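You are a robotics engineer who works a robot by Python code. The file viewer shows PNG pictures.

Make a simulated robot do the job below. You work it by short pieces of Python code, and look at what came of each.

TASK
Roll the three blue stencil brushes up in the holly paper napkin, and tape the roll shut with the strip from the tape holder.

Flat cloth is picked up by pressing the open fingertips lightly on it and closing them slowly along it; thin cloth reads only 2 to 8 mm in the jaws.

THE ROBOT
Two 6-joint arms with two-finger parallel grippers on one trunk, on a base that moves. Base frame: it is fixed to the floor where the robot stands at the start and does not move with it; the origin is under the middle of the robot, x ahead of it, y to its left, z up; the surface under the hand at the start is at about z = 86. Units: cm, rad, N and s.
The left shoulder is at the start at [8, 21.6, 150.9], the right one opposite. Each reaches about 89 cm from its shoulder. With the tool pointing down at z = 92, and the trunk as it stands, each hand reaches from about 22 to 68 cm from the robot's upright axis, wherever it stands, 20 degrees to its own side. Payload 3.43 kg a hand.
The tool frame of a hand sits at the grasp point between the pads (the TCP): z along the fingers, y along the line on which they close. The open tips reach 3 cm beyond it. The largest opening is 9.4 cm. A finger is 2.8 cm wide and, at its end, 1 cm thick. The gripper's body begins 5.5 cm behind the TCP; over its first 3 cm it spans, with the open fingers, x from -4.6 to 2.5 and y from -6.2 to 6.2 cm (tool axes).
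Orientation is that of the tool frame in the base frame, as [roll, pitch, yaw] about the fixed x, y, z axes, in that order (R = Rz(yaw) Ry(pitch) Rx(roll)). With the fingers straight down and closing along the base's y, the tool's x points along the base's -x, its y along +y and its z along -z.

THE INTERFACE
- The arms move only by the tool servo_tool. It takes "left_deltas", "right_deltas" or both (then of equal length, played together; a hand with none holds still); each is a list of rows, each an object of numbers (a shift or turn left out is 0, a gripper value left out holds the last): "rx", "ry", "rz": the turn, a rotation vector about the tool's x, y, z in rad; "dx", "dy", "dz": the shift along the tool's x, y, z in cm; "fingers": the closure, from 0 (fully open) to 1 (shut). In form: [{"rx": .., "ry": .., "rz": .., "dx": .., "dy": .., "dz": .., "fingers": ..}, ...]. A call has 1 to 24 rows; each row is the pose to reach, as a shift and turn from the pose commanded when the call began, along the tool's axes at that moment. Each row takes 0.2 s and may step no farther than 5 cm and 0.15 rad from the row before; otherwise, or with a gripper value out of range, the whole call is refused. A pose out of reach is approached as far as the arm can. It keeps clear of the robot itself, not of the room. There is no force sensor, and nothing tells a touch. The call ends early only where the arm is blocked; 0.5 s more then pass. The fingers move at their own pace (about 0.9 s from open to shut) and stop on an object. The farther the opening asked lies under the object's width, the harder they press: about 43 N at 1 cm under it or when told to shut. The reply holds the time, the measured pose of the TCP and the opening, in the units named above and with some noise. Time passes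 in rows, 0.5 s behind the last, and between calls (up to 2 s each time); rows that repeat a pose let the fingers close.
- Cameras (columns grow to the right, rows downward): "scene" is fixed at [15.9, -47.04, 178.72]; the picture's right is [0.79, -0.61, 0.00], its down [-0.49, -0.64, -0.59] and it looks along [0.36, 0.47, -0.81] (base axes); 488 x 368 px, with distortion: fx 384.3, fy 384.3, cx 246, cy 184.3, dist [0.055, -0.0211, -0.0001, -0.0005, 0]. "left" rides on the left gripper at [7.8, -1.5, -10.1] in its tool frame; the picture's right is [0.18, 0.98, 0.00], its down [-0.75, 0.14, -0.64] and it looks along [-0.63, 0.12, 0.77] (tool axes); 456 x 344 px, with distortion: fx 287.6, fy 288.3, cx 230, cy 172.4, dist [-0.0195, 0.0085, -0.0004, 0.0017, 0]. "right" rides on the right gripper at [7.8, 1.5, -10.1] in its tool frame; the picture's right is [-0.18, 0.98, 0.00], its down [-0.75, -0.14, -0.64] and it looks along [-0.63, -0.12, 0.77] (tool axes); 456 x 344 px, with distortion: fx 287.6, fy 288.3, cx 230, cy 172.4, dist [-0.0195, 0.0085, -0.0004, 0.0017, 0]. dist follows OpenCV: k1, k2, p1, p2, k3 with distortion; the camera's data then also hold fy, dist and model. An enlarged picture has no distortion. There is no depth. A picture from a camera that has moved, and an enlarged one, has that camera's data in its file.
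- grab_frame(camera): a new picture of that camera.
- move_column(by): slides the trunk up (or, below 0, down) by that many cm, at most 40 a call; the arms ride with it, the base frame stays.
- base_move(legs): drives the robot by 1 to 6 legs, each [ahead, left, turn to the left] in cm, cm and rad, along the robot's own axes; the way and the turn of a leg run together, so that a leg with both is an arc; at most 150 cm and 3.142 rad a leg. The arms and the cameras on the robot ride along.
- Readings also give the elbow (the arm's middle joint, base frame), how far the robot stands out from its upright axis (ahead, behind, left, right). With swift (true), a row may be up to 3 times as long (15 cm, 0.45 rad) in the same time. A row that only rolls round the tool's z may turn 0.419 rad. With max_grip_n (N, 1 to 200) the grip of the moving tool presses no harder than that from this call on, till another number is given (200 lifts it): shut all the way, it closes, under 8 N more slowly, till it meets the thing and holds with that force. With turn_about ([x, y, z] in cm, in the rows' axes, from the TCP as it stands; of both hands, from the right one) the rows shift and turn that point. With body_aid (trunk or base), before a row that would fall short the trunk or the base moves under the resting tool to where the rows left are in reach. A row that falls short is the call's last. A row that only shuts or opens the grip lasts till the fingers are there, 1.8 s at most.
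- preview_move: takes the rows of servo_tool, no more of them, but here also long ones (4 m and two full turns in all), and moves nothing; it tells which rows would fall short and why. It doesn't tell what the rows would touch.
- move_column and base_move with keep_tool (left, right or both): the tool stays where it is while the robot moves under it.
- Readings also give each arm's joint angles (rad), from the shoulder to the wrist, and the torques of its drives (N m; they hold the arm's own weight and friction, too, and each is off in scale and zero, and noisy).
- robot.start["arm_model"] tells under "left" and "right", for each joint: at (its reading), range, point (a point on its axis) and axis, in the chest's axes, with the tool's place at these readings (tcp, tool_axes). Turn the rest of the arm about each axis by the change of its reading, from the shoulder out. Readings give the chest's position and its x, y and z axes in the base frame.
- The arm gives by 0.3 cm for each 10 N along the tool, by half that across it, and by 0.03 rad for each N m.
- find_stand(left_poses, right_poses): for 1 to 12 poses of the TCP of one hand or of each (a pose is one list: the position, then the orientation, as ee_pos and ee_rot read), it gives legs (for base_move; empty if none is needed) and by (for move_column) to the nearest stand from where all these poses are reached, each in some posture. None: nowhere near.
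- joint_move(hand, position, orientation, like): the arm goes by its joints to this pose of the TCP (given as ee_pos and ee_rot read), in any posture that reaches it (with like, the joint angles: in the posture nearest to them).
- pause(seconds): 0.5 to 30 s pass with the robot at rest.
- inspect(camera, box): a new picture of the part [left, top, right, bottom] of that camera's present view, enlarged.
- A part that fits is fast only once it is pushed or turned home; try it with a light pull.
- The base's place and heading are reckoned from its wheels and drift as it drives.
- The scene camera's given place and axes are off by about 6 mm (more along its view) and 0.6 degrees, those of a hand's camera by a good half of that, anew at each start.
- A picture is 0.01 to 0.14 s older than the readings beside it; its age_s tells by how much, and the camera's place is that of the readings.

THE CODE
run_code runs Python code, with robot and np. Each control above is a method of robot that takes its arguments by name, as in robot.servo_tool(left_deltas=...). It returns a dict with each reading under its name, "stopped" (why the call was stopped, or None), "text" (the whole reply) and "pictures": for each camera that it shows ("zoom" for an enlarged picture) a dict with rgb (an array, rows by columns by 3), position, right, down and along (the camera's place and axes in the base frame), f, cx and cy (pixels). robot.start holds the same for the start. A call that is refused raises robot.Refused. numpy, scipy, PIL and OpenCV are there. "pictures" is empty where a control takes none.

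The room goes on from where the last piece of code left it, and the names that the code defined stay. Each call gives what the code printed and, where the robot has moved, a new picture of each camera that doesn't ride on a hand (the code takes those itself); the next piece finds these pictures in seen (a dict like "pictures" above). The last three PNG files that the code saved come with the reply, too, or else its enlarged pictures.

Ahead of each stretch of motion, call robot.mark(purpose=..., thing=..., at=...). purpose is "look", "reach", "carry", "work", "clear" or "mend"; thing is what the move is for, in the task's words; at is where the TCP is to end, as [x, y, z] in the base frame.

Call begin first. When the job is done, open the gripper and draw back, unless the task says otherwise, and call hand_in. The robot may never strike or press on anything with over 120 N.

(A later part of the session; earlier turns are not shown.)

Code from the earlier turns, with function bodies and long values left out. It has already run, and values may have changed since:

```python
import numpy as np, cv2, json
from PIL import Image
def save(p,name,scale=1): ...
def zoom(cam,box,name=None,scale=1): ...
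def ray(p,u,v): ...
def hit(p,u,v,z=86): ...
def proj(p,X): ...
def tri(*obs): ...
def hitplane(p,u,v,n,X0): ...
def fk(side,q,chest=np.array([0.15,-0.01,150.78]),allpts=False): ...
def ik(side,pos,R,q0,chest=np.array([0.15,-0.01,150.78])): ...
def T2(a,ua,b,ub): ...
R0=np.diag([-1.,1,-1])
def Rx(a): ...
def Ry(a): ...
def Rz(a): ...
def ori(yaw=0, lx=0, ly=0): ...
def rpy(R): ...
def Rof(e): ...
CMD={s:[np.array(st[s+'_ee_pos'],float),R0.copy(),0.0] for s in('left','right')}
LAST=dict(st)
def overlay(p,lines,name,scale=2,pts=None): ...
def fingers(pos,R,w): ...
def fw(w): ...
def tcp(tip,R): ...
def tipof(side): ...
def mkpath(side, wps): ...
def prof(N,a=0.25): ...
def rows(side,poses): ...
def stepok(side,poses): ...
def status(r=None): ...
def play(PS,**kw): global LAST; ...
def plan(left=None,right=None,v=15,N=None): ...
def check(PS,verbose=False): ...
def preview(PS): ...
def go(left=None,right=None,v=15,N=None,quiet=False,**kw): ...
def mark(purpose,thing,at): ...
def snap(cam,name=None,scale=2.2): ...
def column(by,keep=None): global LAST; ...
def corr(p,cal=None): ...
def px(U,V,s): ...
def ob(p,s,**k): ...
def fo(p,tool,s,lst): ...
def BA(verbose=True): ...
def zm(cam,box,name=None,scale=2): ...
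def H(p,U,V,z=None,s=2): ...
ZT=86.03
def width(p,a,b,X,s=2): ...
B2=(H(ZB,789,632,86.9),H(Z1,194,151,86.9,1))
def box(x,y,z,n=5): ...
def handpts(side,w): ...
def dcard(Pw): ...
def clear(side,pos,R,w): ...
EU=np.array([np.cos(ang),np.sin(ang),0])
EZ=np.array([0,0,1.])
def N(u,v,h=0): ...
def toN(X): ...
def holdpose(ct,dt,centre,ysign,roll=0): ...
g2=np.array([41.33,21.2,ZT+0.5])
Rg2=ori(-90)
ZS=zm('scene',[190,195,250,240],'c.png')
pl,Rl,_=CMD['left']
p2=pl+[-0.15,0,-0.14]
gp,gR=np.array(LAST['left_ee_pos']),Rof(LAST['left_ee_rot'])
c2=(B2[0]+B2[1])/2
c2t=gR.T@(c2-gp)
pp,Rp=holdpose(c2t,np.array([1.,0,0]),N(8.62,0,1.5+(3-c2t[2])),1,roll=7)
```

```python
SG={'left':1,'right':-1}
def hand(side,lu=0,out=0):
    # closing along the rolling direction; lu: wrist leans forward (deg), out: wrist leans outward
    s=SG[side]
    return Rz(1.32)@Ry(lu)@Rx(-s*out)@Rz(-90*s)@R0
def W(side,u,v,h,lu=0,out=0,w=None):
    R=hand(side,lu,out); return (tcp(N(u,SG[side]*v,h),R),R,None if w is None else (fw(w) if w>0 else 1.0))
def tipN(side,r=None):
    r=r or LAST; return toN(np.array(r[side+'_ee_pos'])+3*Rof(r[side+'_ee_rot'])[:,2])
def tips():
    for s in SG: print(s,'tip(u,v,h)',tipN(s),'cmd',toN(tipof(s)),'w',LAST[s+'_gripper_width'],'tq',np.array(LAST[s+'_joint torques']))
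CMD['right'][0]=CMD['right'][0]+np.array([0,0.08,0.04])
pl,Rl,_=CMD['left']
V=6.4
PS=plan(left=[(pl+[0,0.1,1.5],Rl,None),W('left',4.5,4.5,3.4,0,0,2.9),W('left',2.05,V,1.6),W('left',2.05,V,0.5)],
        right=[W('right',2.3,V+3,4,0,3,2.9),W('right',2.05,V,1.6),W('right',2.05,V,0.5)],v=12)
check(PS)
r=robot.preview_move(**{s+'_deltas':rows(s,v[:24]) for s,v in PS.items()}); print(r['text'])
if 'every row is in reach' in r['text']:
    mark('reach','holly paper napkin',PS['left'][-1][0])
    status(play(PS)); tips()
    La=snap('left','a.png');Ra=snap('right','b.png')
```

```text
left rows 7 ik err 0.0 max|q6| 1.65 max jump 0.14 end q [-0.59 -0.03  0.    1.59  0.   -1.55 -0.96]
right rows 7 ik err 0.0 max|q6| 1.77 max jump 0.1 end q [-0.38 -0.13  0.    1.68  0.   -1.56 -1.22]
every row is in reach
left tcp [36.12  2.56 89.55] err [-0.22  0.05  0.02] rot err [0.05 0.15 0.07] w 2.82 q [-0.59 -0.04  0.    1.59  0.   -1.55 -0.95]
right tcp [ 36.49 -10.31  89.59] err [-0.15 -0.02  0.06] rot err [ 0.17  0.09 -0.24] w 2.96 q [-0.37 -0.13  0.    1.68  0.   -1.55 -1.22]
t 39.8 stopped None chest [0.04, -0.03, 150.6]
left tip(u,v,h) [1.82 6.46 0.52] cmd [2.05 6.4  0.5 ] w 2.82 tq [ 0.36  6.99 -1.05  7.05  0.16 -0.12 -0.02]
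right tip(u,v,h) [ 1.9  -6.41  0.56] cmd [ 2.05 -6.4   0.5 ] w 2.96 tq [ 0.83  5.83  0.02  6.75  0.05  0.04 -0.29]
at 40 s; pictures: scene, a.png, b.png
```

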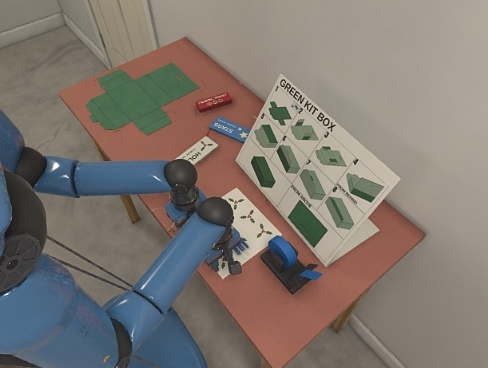

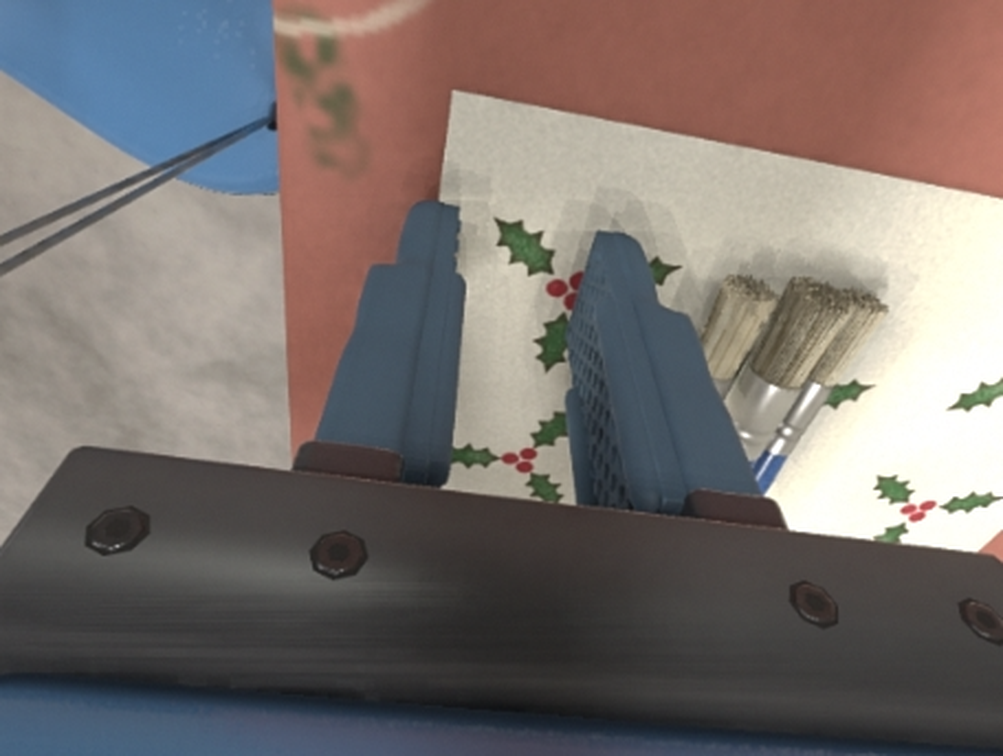

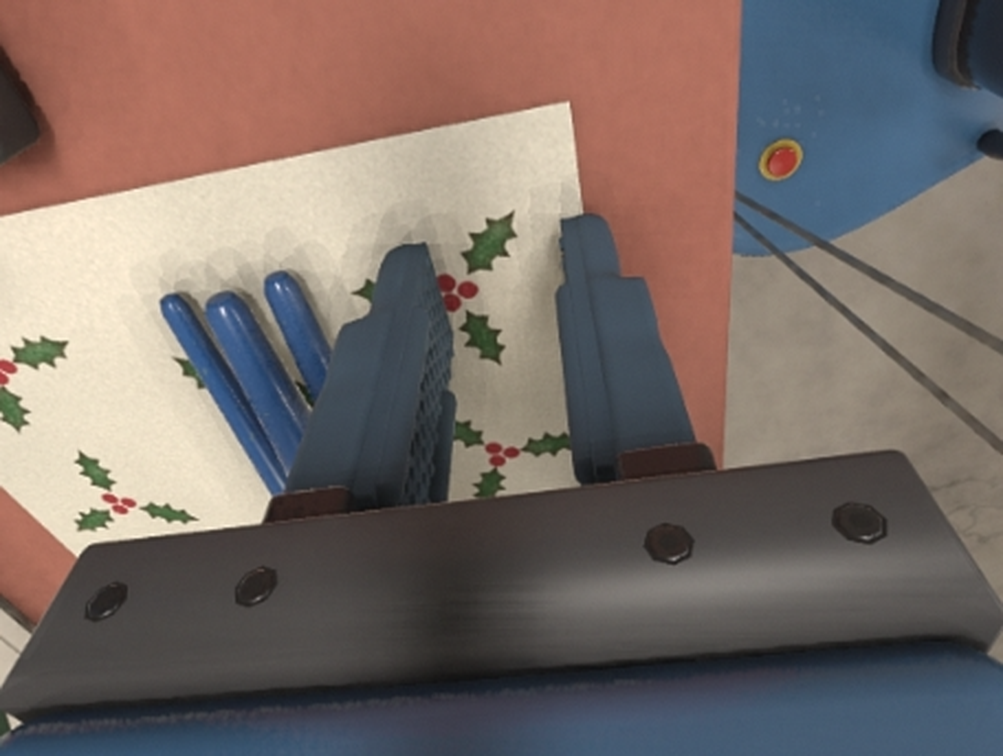

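```python
print('edge L',toN(H(La,453,91,None,2.2)),toN(H(La,441,195,None,2.2)),'edge R',toN(H(Ra,569,102,None,2.2)),toN(H(Ra,581,208,None,2.2)))
print('brush tips',[toN(H(Ra,*q,86.9,2.2)) for q in[(175,305),(224,305),(281,283)]])
go(left=[W('left',2.35,V,0.25),W('left',2.4,V,-0.1)],right=[W('right',2.3,V,0.25),W('right',2.35,V,-0.12)],N=3,quiet=True)
tips()
La=snap('left','a.png');Ra=snap('right','b.png')
```

```text
edge L [0.03 9.74 0.  ] [0.05 7.58 0.  ] edge R [-0.21 -9.9   0.  ] [-0.19 -7.58  0.  ]
brush tips [array([ 9.54, -7.43,  0.87]), array([ 8.4 , -7.21,  0.87]), array([ 6.82, -7.51,  0.87])]
left tip(u,v,h) [2.32 6.39 0.27] cmd [ 2.4  6.4 -0.1] w 2.81 tq [ 0.5   5.57 -1.51  4.76  0.46 -0.24 -0.07]
right tip(u,v,h) [ 2.3  -6.48  0.19] cmd [ 2.35 -6.4  -0.12] w 2.93 tq [-1.15  5.14 -0.28  4.92  0.05  0.03 -0.16]
at 41 s; pictures: scene, a.png, b.png
```

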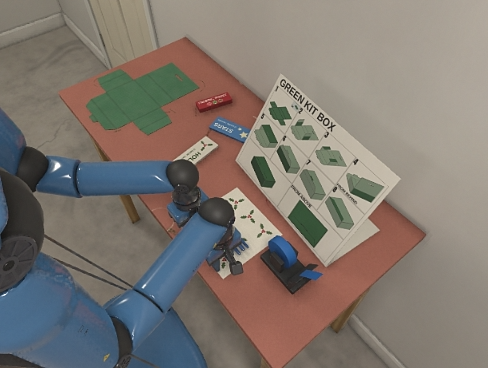

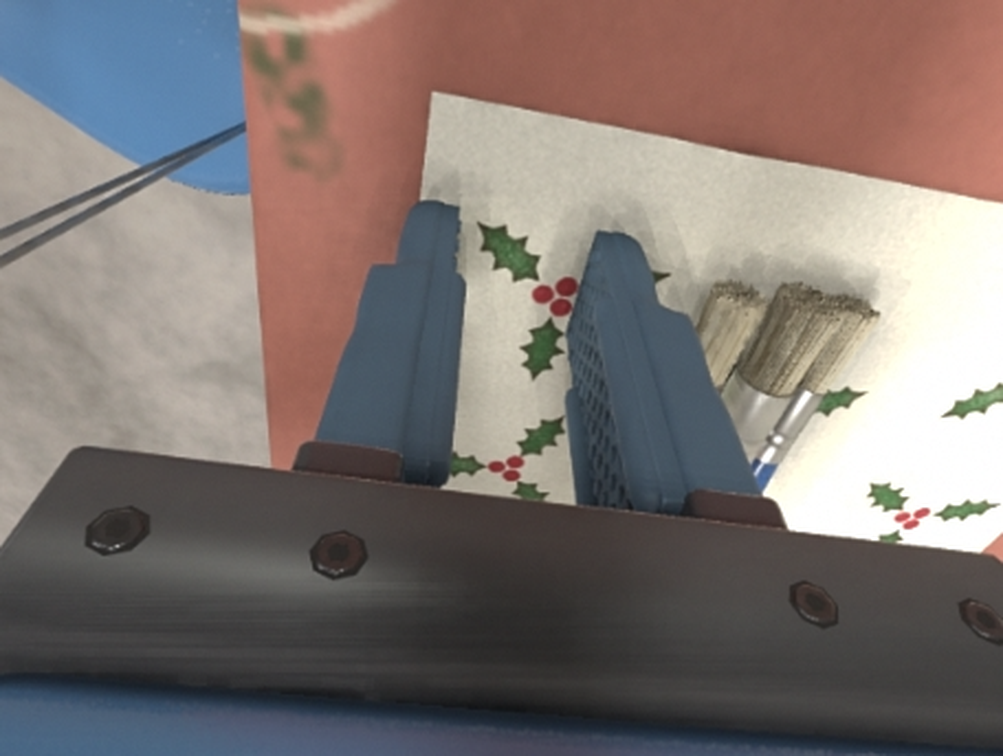

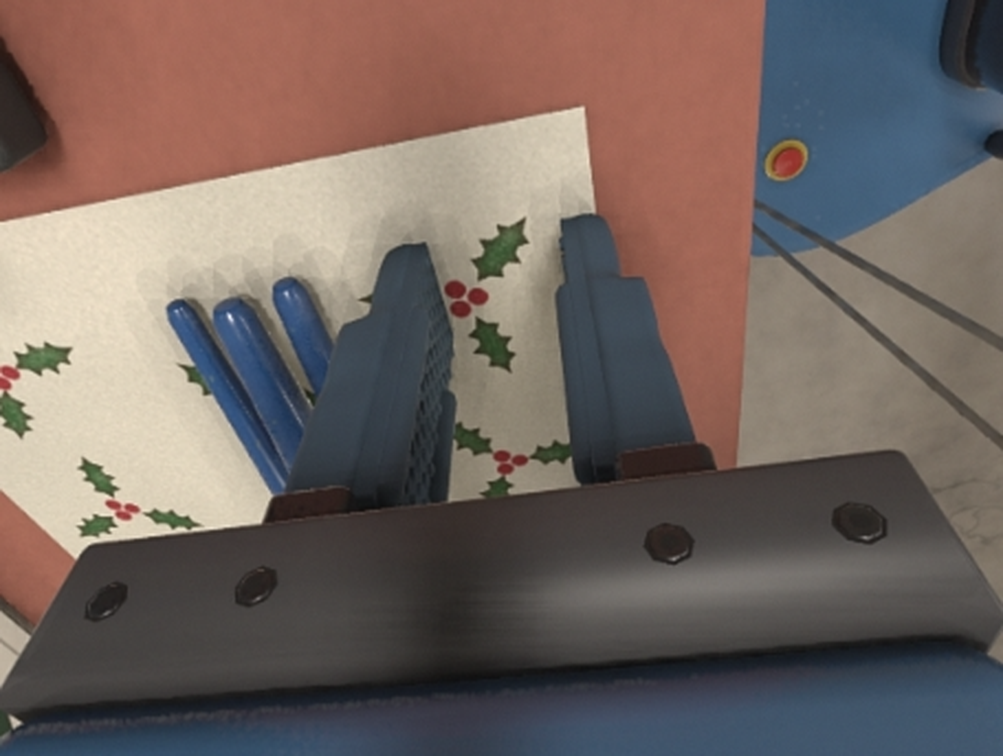

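```python
ws=np.linspace(2.5,0,10)
mark('work','holly paper napkin',CMD['left'][0])
play({'left':[W('left',2.4,V,0.02,w=w) for w in ws]+[W('left',2.4,V,0.02,w=0)]*2,'right':[W('right',2.35,V,-0.02,w=w) for w in ws]+[W('right',2.35,V,-0.02,w=0)]*2},max_grip_n=20)
tips()
La=snap('left','a.png');Ra=snap('right','b.png')
```

```text
left tip(u,v,h) [2.35 6.38 0.28] cmd [2.4  6.4  0.02] w 0.23 tq [ 0.46  6.06 -1.14  7.01  0.02 -0.19 -0.02]
right tip(u,v,h) [ 2.38 -6.49  0.2 ] cmd [ 2.35 -6.4  -0.02] w 0.22 tq [-0.34  5.48 -0.03  5.31 -0.31 -0.11 -0.08]
at 51 s; pictures: scene, a.png, b.png
```

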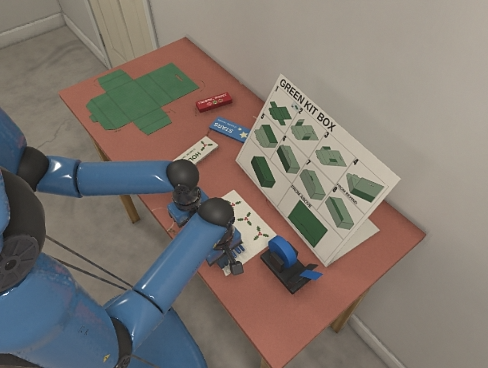

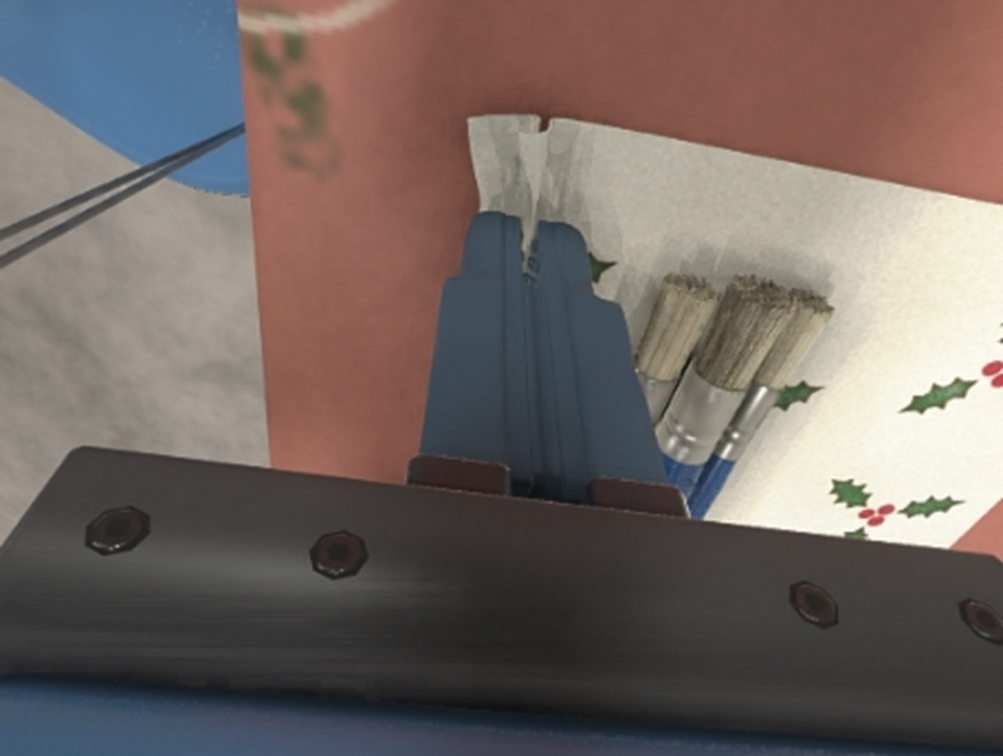

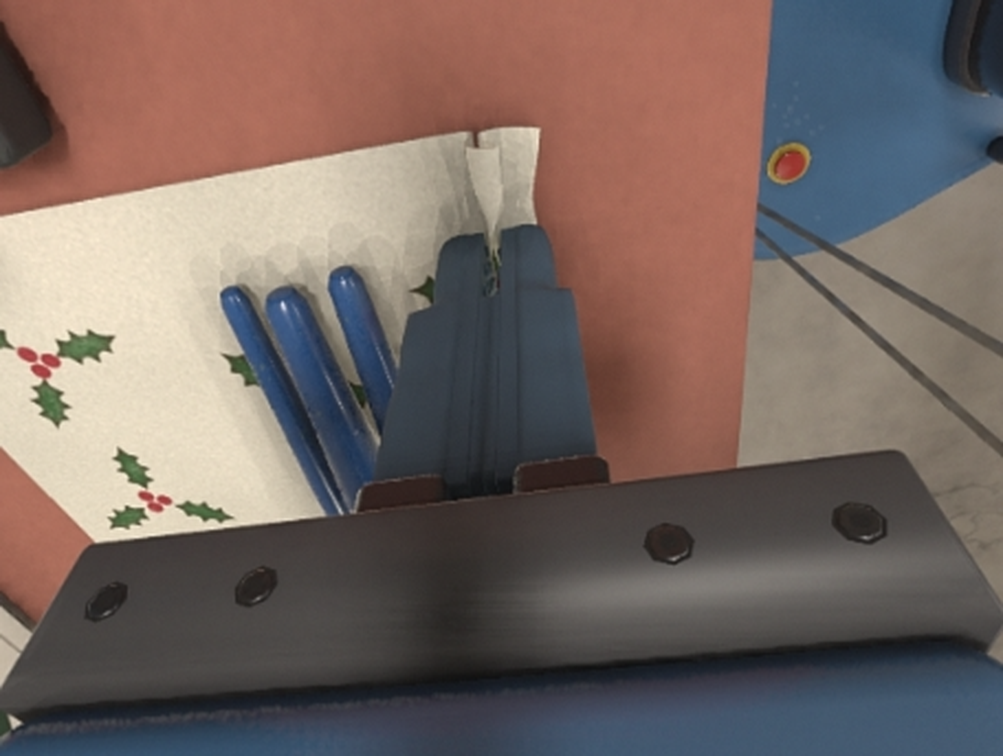

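```python
def both(pts,v=5,N=None,**kw):
    r=go(left=[W('left',*p) for p in pts],right=[W('right',*p) for p in pts],v=v,N=N,quiet=True,**kw); tips(); return r
def look(zl=None,zr=None):
    global La,Ra
    La=snap('left','a.png');Ra=snap('right','b.png')
mark('work','holly paper napkin',W('left',8.5,V,2.7)[0])
both([(2.6,V,1.1),(3.4,V,2.3),(5.0,V,2.8),(8.5,V,2.7)],v=4)
look(); ZS=zm('scene',[200,215,275,285],'c.png')
```

```text
left tip(u,v,h) [8.49 6.41 2.61] cmd [8.5 6.4 2.7] w 0.23 tq [ 0.87  8.25 -1.02  7.44 -0.35 -0.28 -0.05]
right tip(u,v,h) [ 8.38 -6.52  2.81] cmd [ 8.5 -6.4  2.7] w 0.22 tq [ 0.4   9.53  0.17  6.73 -0.54 -0.16 -0.18]
at 54 s; pictures: scene, a.png, b.png, c.png
```

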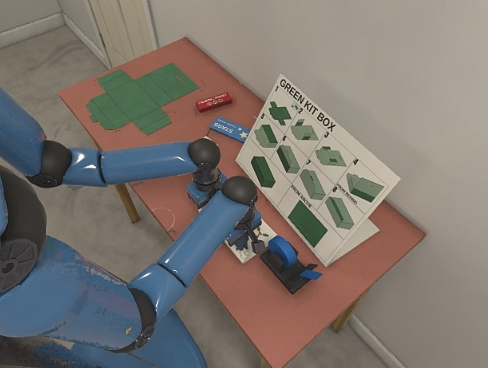

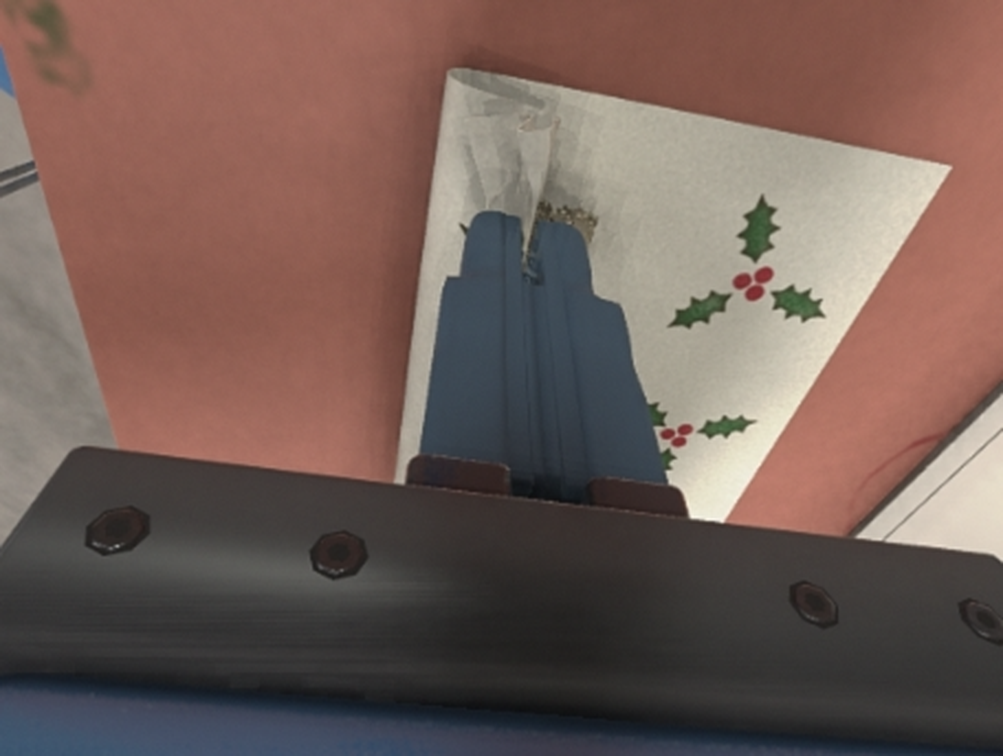

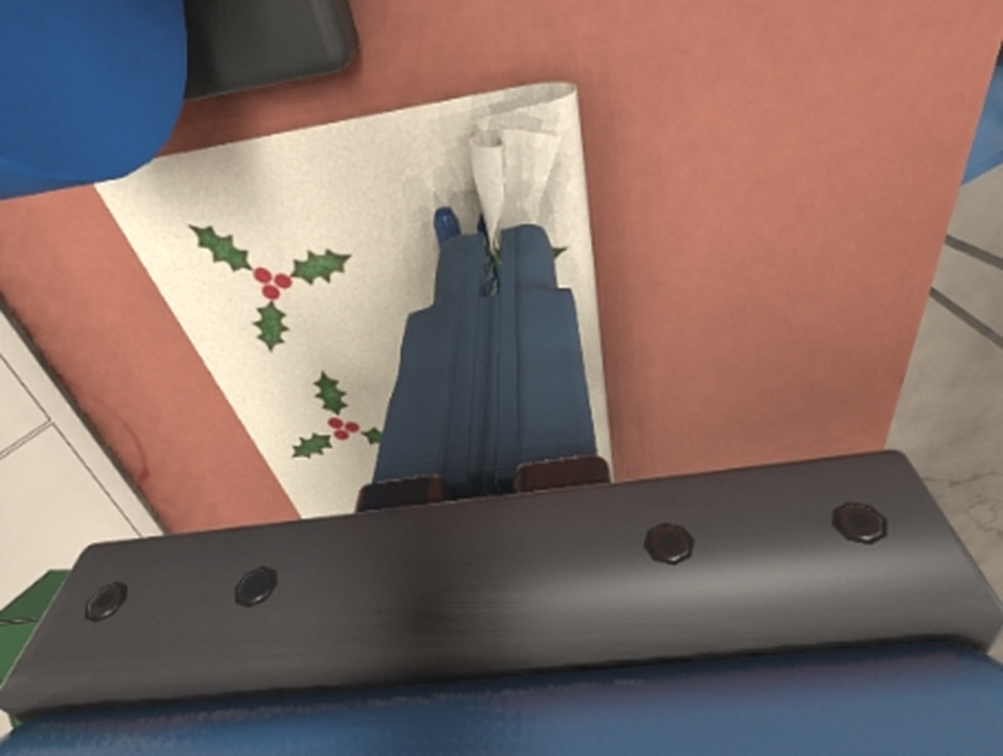

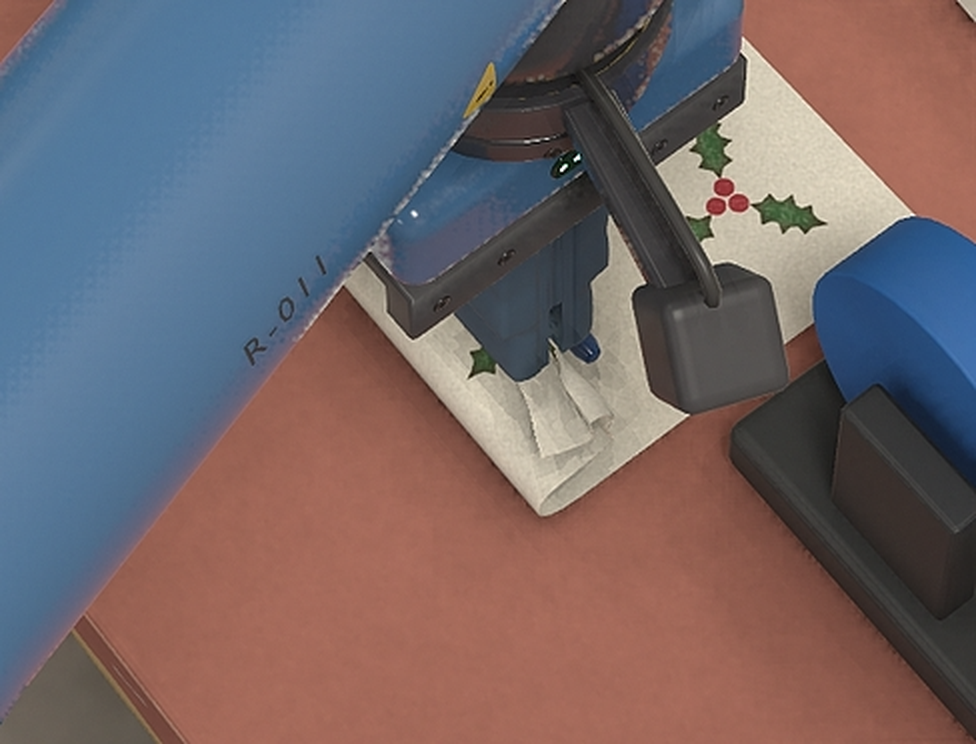

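```python
def HN(p,U,V_,h=0.1,s=2.2): return toN(H(p,U,V_,ZT+h,s))
print('far corner L',HN(La,952,167),'far edge R',HN(Ra,95,186),HN(Ra,300,516))
print('bight L',HN(La,448,72,1.1),HN(La,396,480,1.1),'R',HN(Ra,577,88,1.1),HN(Ra,610,455,1.1))
print('front brush',HN(Ra,444,214,0.8),HN(La,598,218,0.8))
ZA=zm('left',[170,15,310,120],'a.png');ZB_=zm('right',[160,20,300,125],'b.png')
```

```text
far corner L [18.75  9.83  0.1 ] far edge R [18.52 -9.67  0.1 ] [18.55  4.11  0.1 ]
bight L [6.51 9.96 1.1 ] [ 6.37 -2.77  1.1 ] R [  6.09 -10.07   1.1 ] [6.27 1.62 1.1 ]
front brush [ 9.69 -7.6   0.8 ] [10.5   7.27  0.8 ]
at 54 s; pictures: a.png, b.png
```

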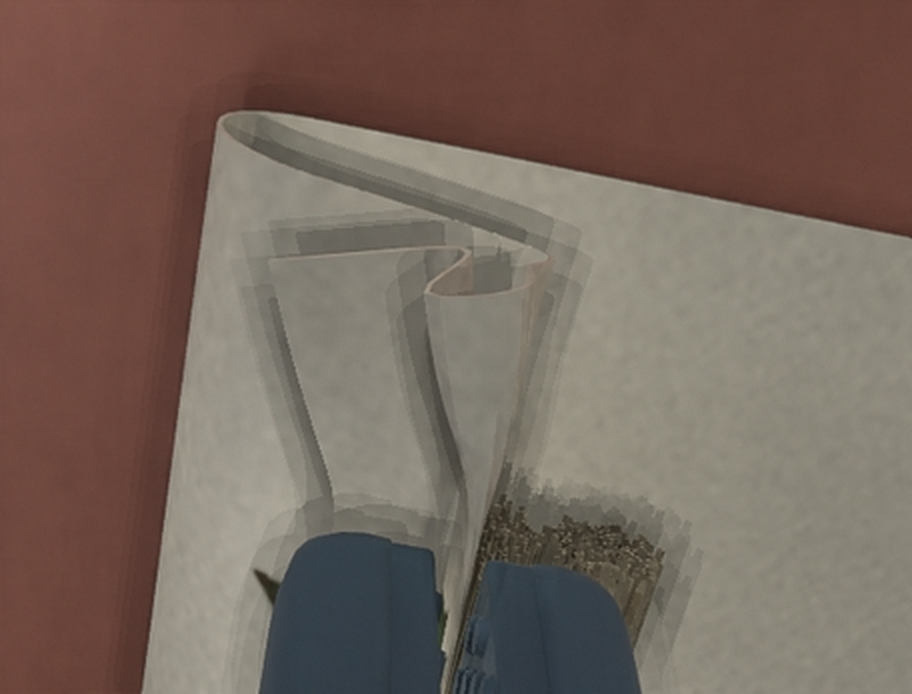

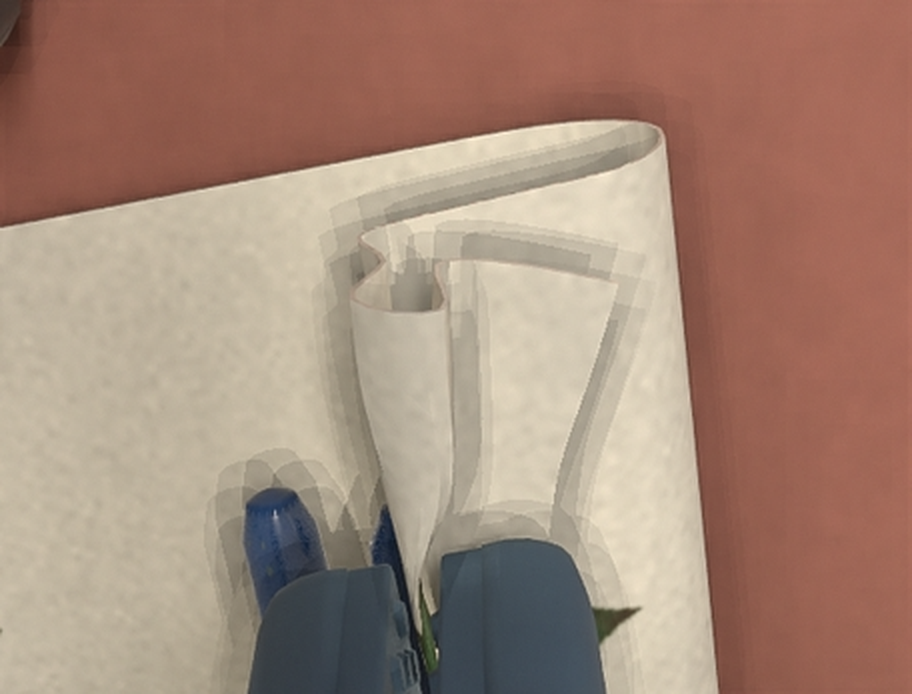

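```python
mark('work','holly paper napkin',W('left',10.2,V,2.0)[0])
play({'left':[W('left',8.5,V,2.72,w=1.2),W('left',8.5,V,2.75,w=2.4),W('left',8.5,V,2.76,w=3.0),W('left',8.6,V,2.75,w=3.8),W('left',9.0,V,2.65,w=4.8),W('left',9.5,V,2.5,w=5.8),W('left',10.0,V,2.3,w=6),W('left',10.3,V,2.15,w=6)]})
tips(); look(); ZA=zm('left',[140,10,340,160],'c.png')
```

```text
left tip(u,v,h) [10.22  6.45  2.27] cmd [10.3   6.4   2.15] w 6.06 tq [ 0.31  9.58 -1.42  7.58  0.16 -0.18 -0.09]
right tip(u,v,h) [ 8.34 -6.55  2.8 ] cmd [ 8.5 -6.4  2.7] w 0.22 tq [ 0.36 10.57 -0.71  6.63 -0.12  0.01 -0.18]
at 62 s; pictures: scene, a.png, b.png, c.png
```

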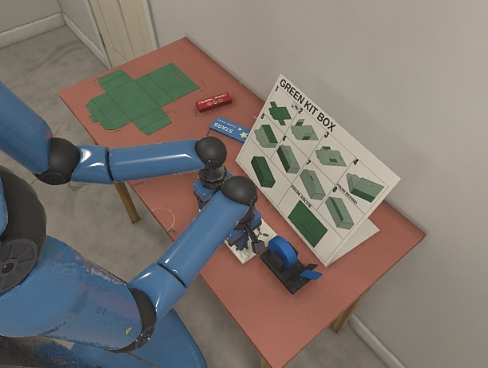

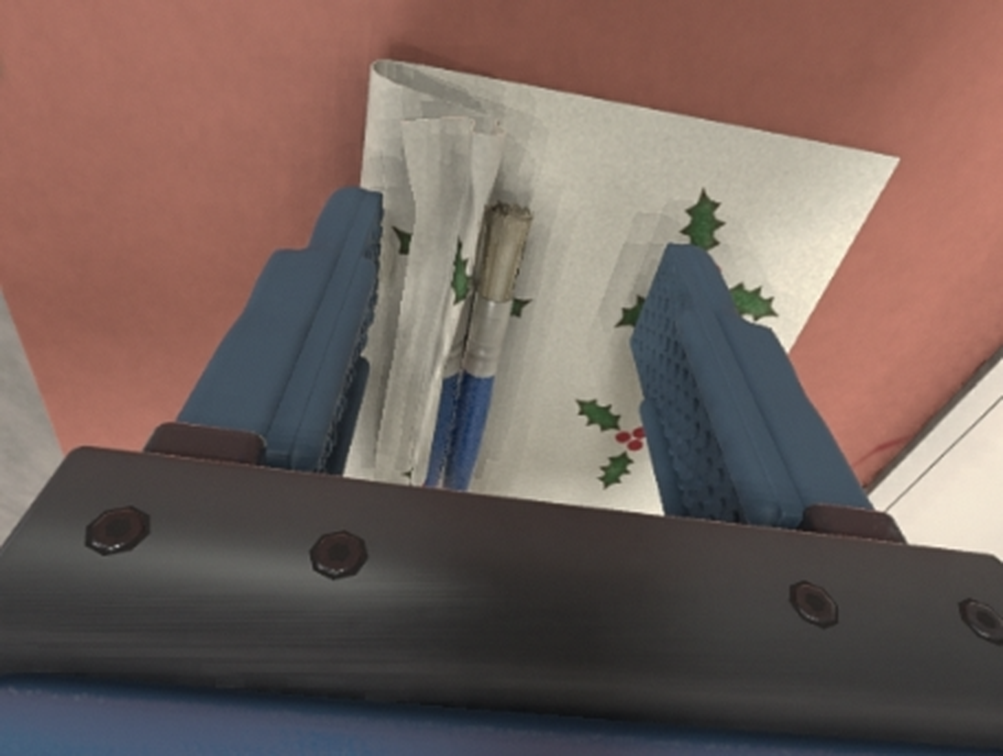

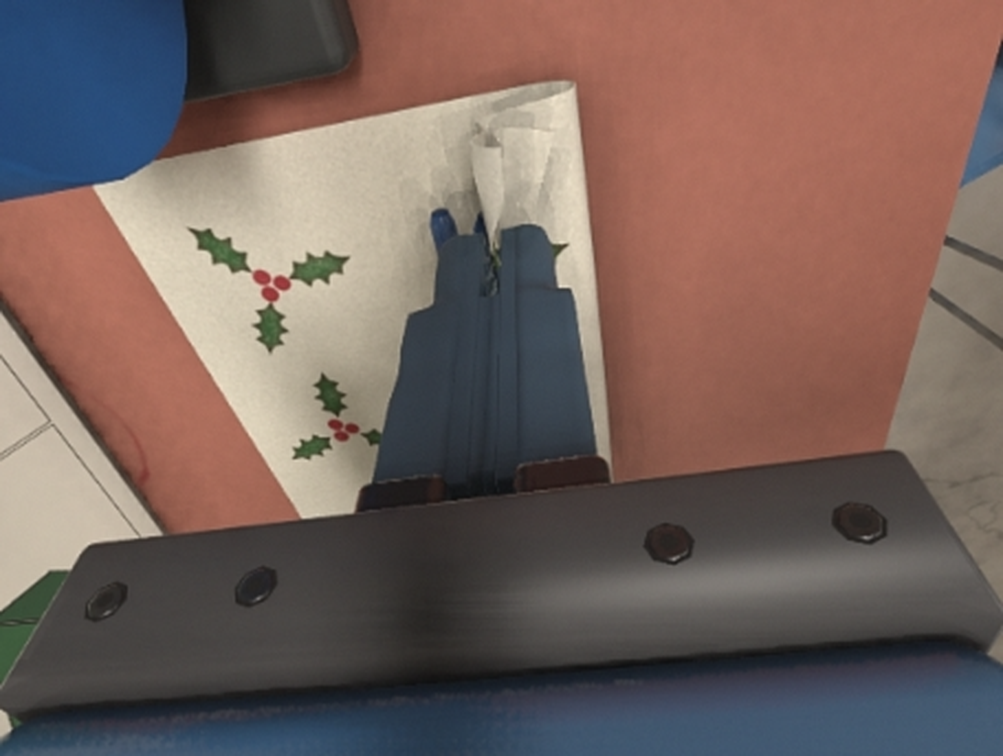

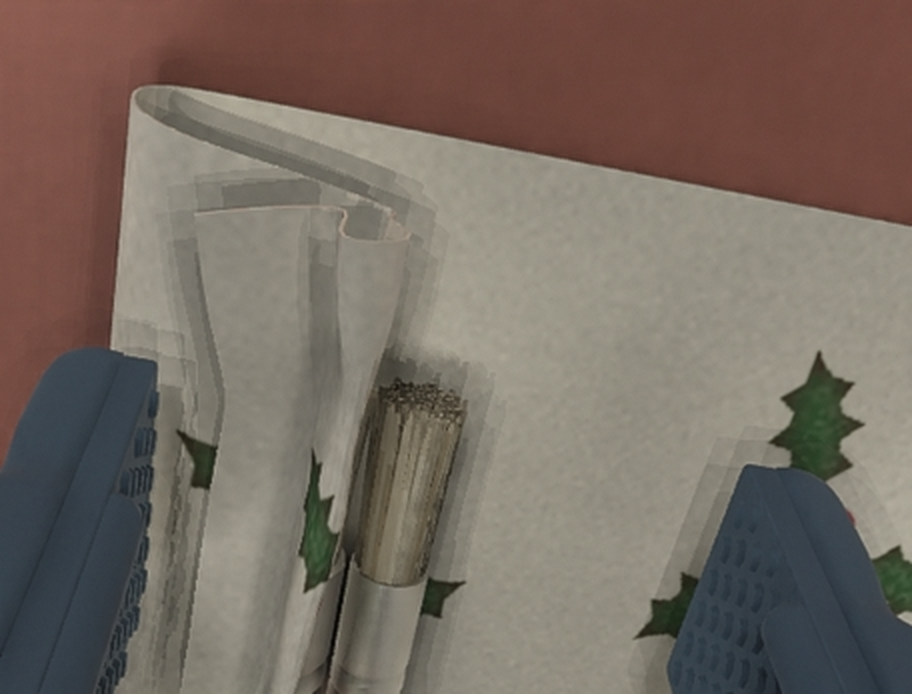

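```python
mark('work','holly paper napkin',W('right',10.2,V,2.2)[0])
play({'right':[W('right',8.5,V,2.62,w=1.2),W('right',8.5,V+.03,2.65,w=2.4),W('right',8.5,V,2.68,w=3.2),W('right',8.7,V,2.65,w=4.2),W('right',9.1,V,2.55,w=5.2),W('right',9.6,V,2.4,w=6),W('right',10.1,V,2.25,w=6),W('right',10.3,V,2.15,w=6)]})
tips(); La=snap('left');Ra=snap('right'); ZA=zm('left',[130,10,330,230],'a.png');ZB_=zm('right',[140,10,340,230],'b.png'); ZS=zm('scene',[215,230,265,275],'c.png')
```

```text
left tip(u,v,h) [10.23  6.47  2.27] cmd [10.3   6.4   2.15] w 6.06 tq [ 0.43  9.72 -1.45  7.59  0.2  -0.17 -0.05]
right tip(u,v,h) [10.3  -6.53  2.04] cmd [10.3  -6.4   2.15] w 6.03 tq [-0.25 10.81 -0.53  6.79 -0.12 -0.06 -0.17]
at 65 s; pictures: scene, a.png, b.png, c.png
```

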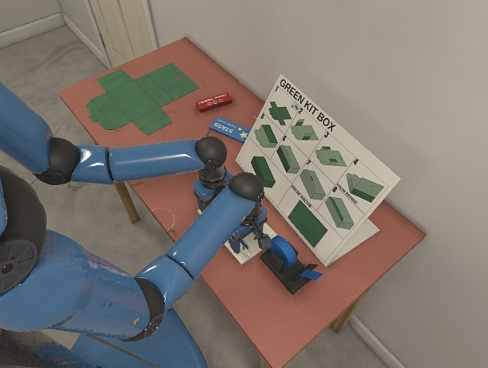

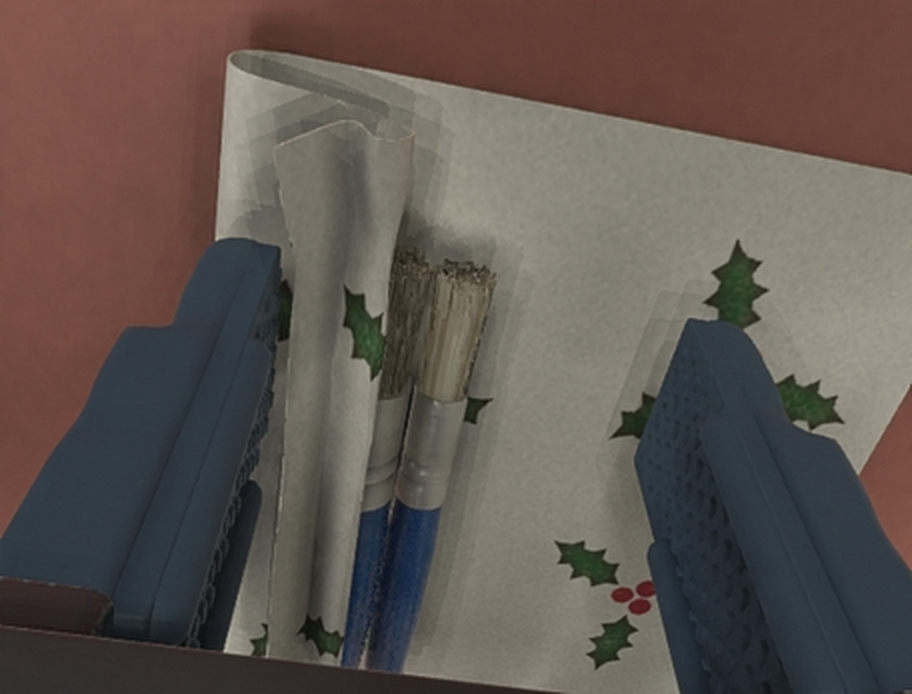

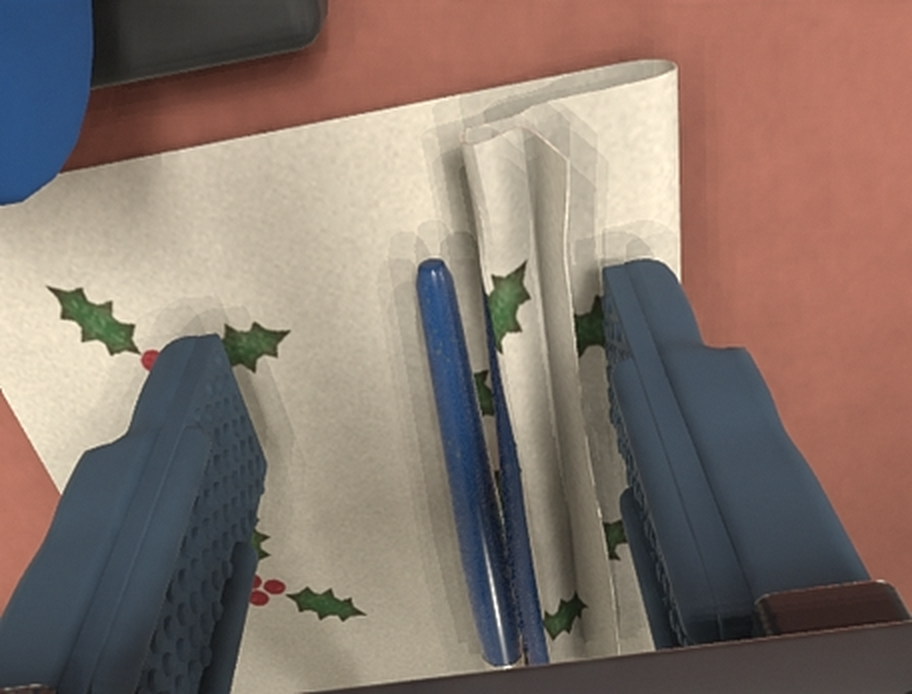

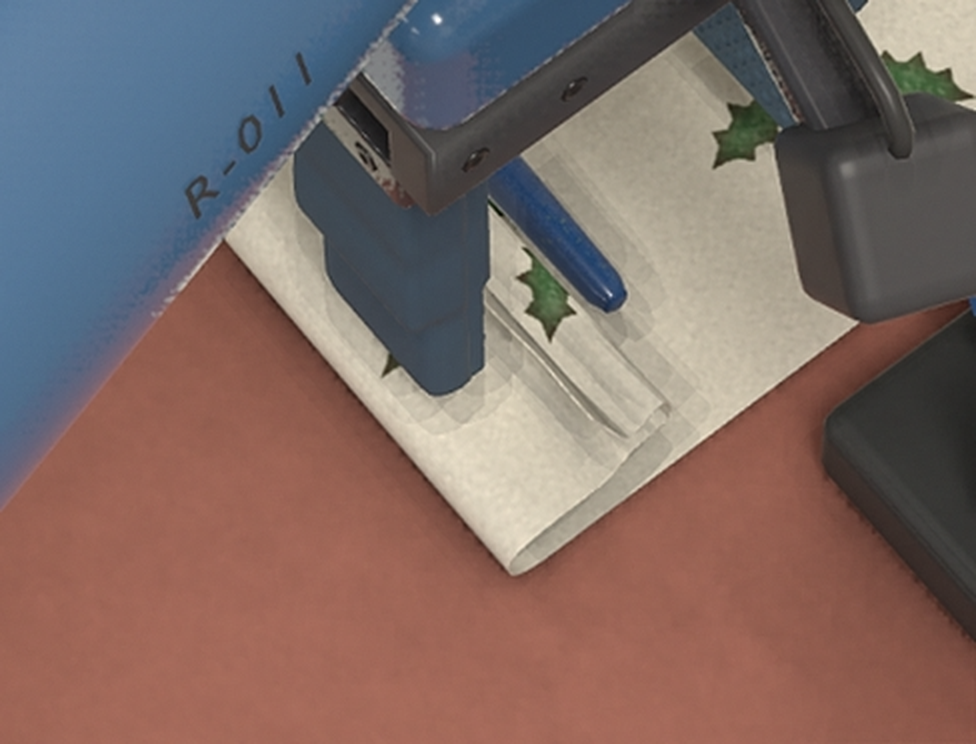

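```python
def profile(p,v,u0=4,u1=14,h0=-0.5,h1=5.5,ppc=90,name=None,enh=True):
    # rectify picture p onto the plane v=const (u to the right, h up)
    us=u0+np.arange(int((u1-u0)*ppc))/ppc; hs=h1-np.arange(int((h1-h0)*ppc))/ppc
    UU,HH=np.meshgrid(us,hs); Xw=N(0,v,0)+UU.reshape(-1,1)*EU+HH.reshape(-1,1)*EZ
    q=corr(p); c=Xw-q['position']; z=c@q['along']
    if 'dist' in q: uv=proj(q,Xw)
    else: uv=np.stack([q['cx']+q['f']*(c@q['right'])/z,q['cy']+q['f']*(c@q['down'])/z],1)
    m=uv.reshape(UU.shape+(2,)).astype(np.float32)
    im=cv2.remap(np.asarray(p['rgb']).astype(np.uint8),m[...,0],m[...,1],cv2.INTER_CUBIC)
    if enh: im=np.clip((im.astype(float)-40)*1.35,0,255).astype(np.uint8)
    im=im.copy()
    for u in range(int(np.ceil(u0)),int(u1)+1):
        for h in range(0,int(h1)+1): cv2.circle(im,(int((u-u0)*ppc),int((h1-h)*ppc)),2,(255,0,255),-1)
        cv2.putText(im,str(u),(int((u-u0)*ppc)-8,im.shape[0]-6),0,0.55,(255,255,0),1,cv2.LINE_AA)
    for h in range(0,int(h1)+1): cv2.putText(im,str(h),(3,int((h1-h)*ppc)+5),0,0.55,(255,255,0),1,cv2.LINE_AA)
    if name: Image.fromarray(im).save(name)
    return im
def boxfor(cam,pts,pad=6):
    p=robot.grab_frame(camera=cam)['pictures'][cam]; p['cam']=cam
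    uv=proj(corr(p),pts); Hh,Ww=p['rgb'].shape[:2]
    b=[max(0,uv[:,0].min()-pad),max(0,uv[:,1].min()-pad),min(Ww,uv[:,0].max()+pad),min(Hh,uv[:,1].max()+pad)]
    return [int(x) for x in b]
def prof_view(cam,v,u0,u1,h1=5,name=None):
    b=boxfor(cam,[N(u,v,h) for u in(u0,u1) for h in(-.5,h1)],2)
    p=zm(cam,b); return p,profile(p,v,u0,u1,-0.5,h1,int(900/(u1-u0)),name)
pa,_=prof_view('left',9.9,5,12,5,'a.png');pb,_=prof_view('right',-9.95,5,12,5,'b.png');pc,_=prof_view('scene',-9.95,5,12,5,'c.png')
```

```text
at 65 s; pictures: a.png, b.png, c.png
```

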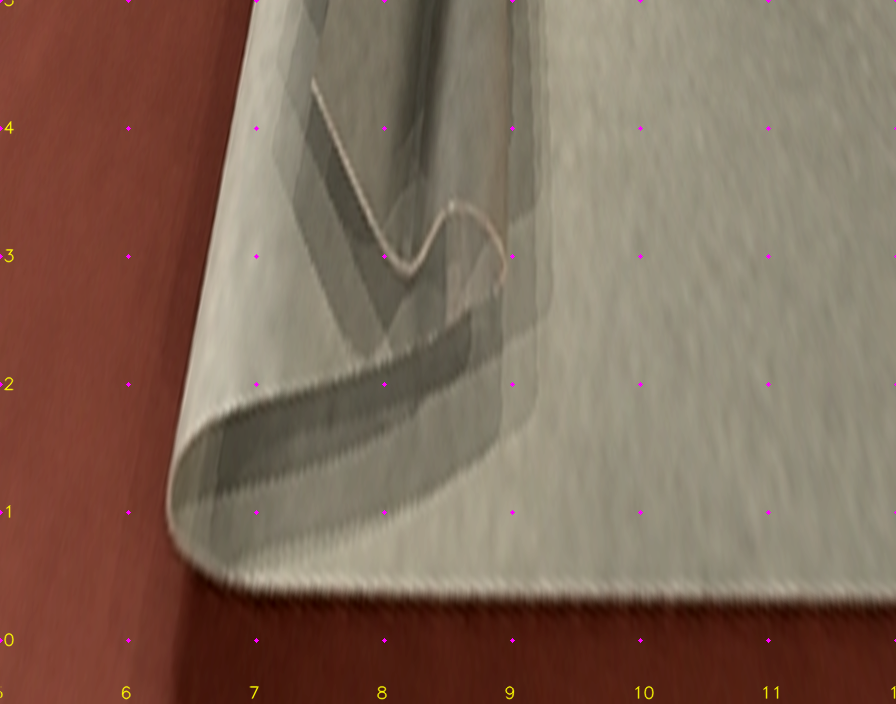

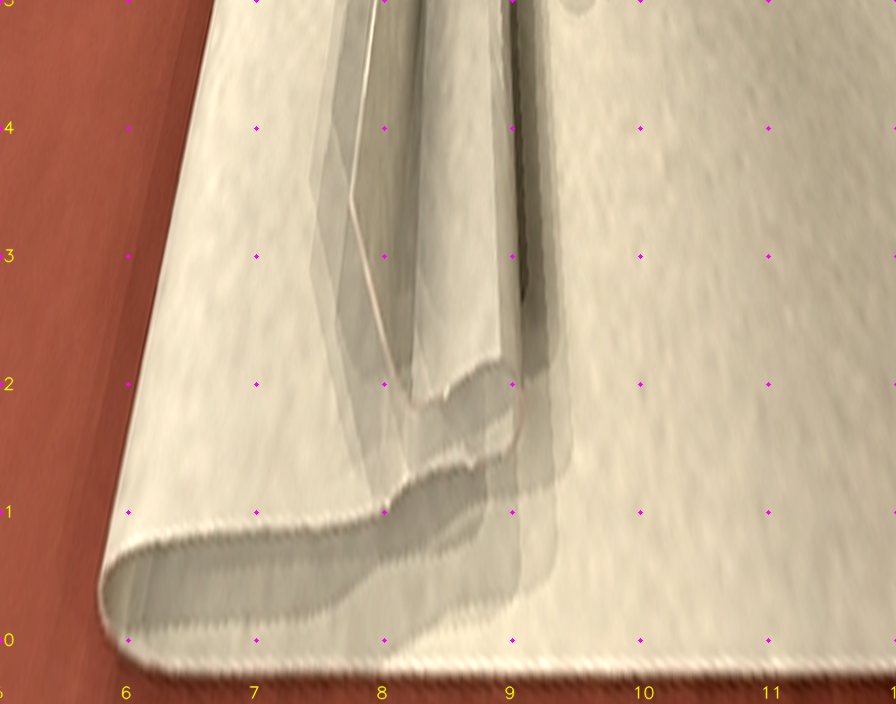

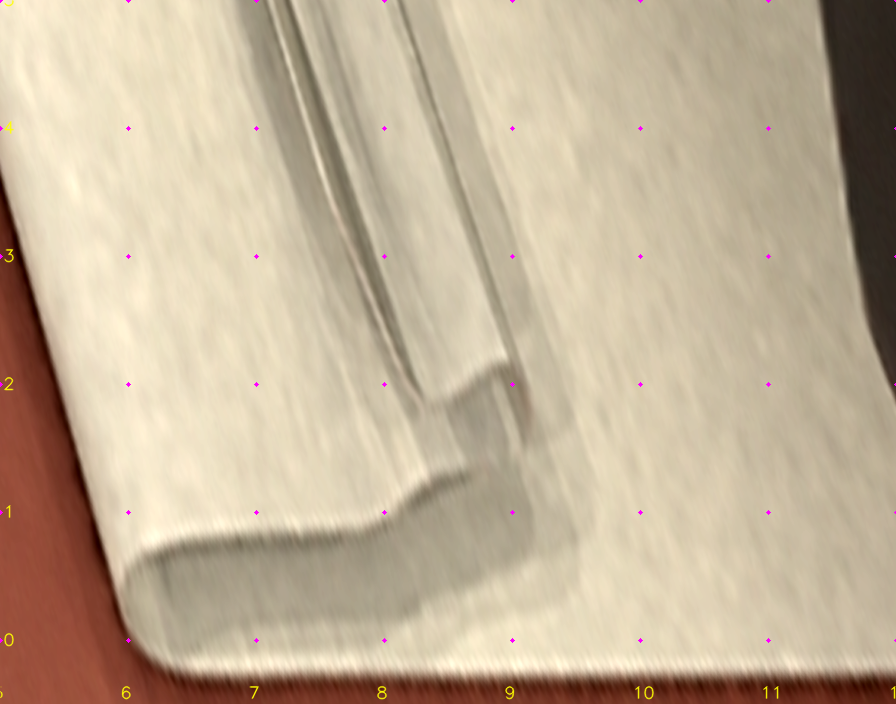

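```python
def TN(*o):
    X_,e=tri(*[(corr(p),*px(U,V_,s)) for p,U,V_,s in o]); return toN(X_),e
print('leaf',TN((ZB_,525,262,2),(ZS,551,340,2)),TN((ZB_,500,352,2),(ZS,525,250,2)))
print('front brush tip',TN((ZB_,431,264,2),(ZS,619,303,2)))
print('leaf on flap',TN((ZB_,612,300,2),(ZS,383,377,2)))
# free edge seen from both hand cameras: planes through each camera and the edge line
def edge_line(p,a,b,s=2):
    q=corr(p);o,d1=ray(q,*px(*a,s));_,d2=ray(q,*px(*b,s));n=np.cross(d1,d2);return n/np.linalg.norm(n),o
for h in(3.2,3.6,4.0): print(h,'L',HN(ZA,290,270,h,2),HN(ZA,283,420,h,2),HN(ZA,270,650,h,2),'R',HN(ZB_,566,270,h,2),HN(ZB_,590,450,h,2),HN(ZB_,620,650,h,2),'S',HN(ZS,487,290,h,2),HN(ZS,545,368,h,2))
print('side edges',HN(La,898,158),HN(Ra,95,186))
Zx=zm('left',[170,60,260,200],'a.png');Zy=zm('right',[220,60,310,200],'b.png')
```

```text
leaf (array([ 8.39, -7.93,  1.84]), [0.0, 0.0]) (array([ 8.97, -6.55,  2.06]), [0.0, 0.0])
front brush tip (array([ 9.91, -7.73,  0.89]), [0.0, 0.0])
leaf on flap (array([ 6.75, -5.68, -0.79]), [0.07, 0.07])
3.2 L [7.58 7.93 3.2 ] [7.63 5.49 3.2 ] [7.7  0.27 3.2 ] R [ 7.87 -8.36  3.2 ] [ 7.75 -5.15  3.2 ] [ 7.5  -0.13  3.2 ] S [ 7.74 -7.18  3.2 ] [ 7.62 -8.75  3.2 ]
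3.6 L [7.62 8.12 3.6 ] [7.67 5.77 3.6 ] [7.74 0.73 3.6 ] R [ 7.9  -8.55  3.6 ] [ 7.79 -5.46  3.6 ] [ 7.54 -0.6   3.6 ] S [ 7.62 -7.34  3.6 ] [ 7.5 -8.9  3.6]
4.0 L [7.67 8.31 4.  ] [7.72 6.04 4.  ] [7.78 1.19 4.  ] R [ 7.93 -8.75  4.  ] [ 7.82 -5.77  4.  ] [ 7.58 -1.08  4.  ] S [ 7.5 -7.5  4. ] [ 7.38 -9.05  4.  ]
side edges [18.71  9.87  0.1 ] [20.06 -9.79  0.1 ]
at 65 s; pictures: a.png, b.png
```

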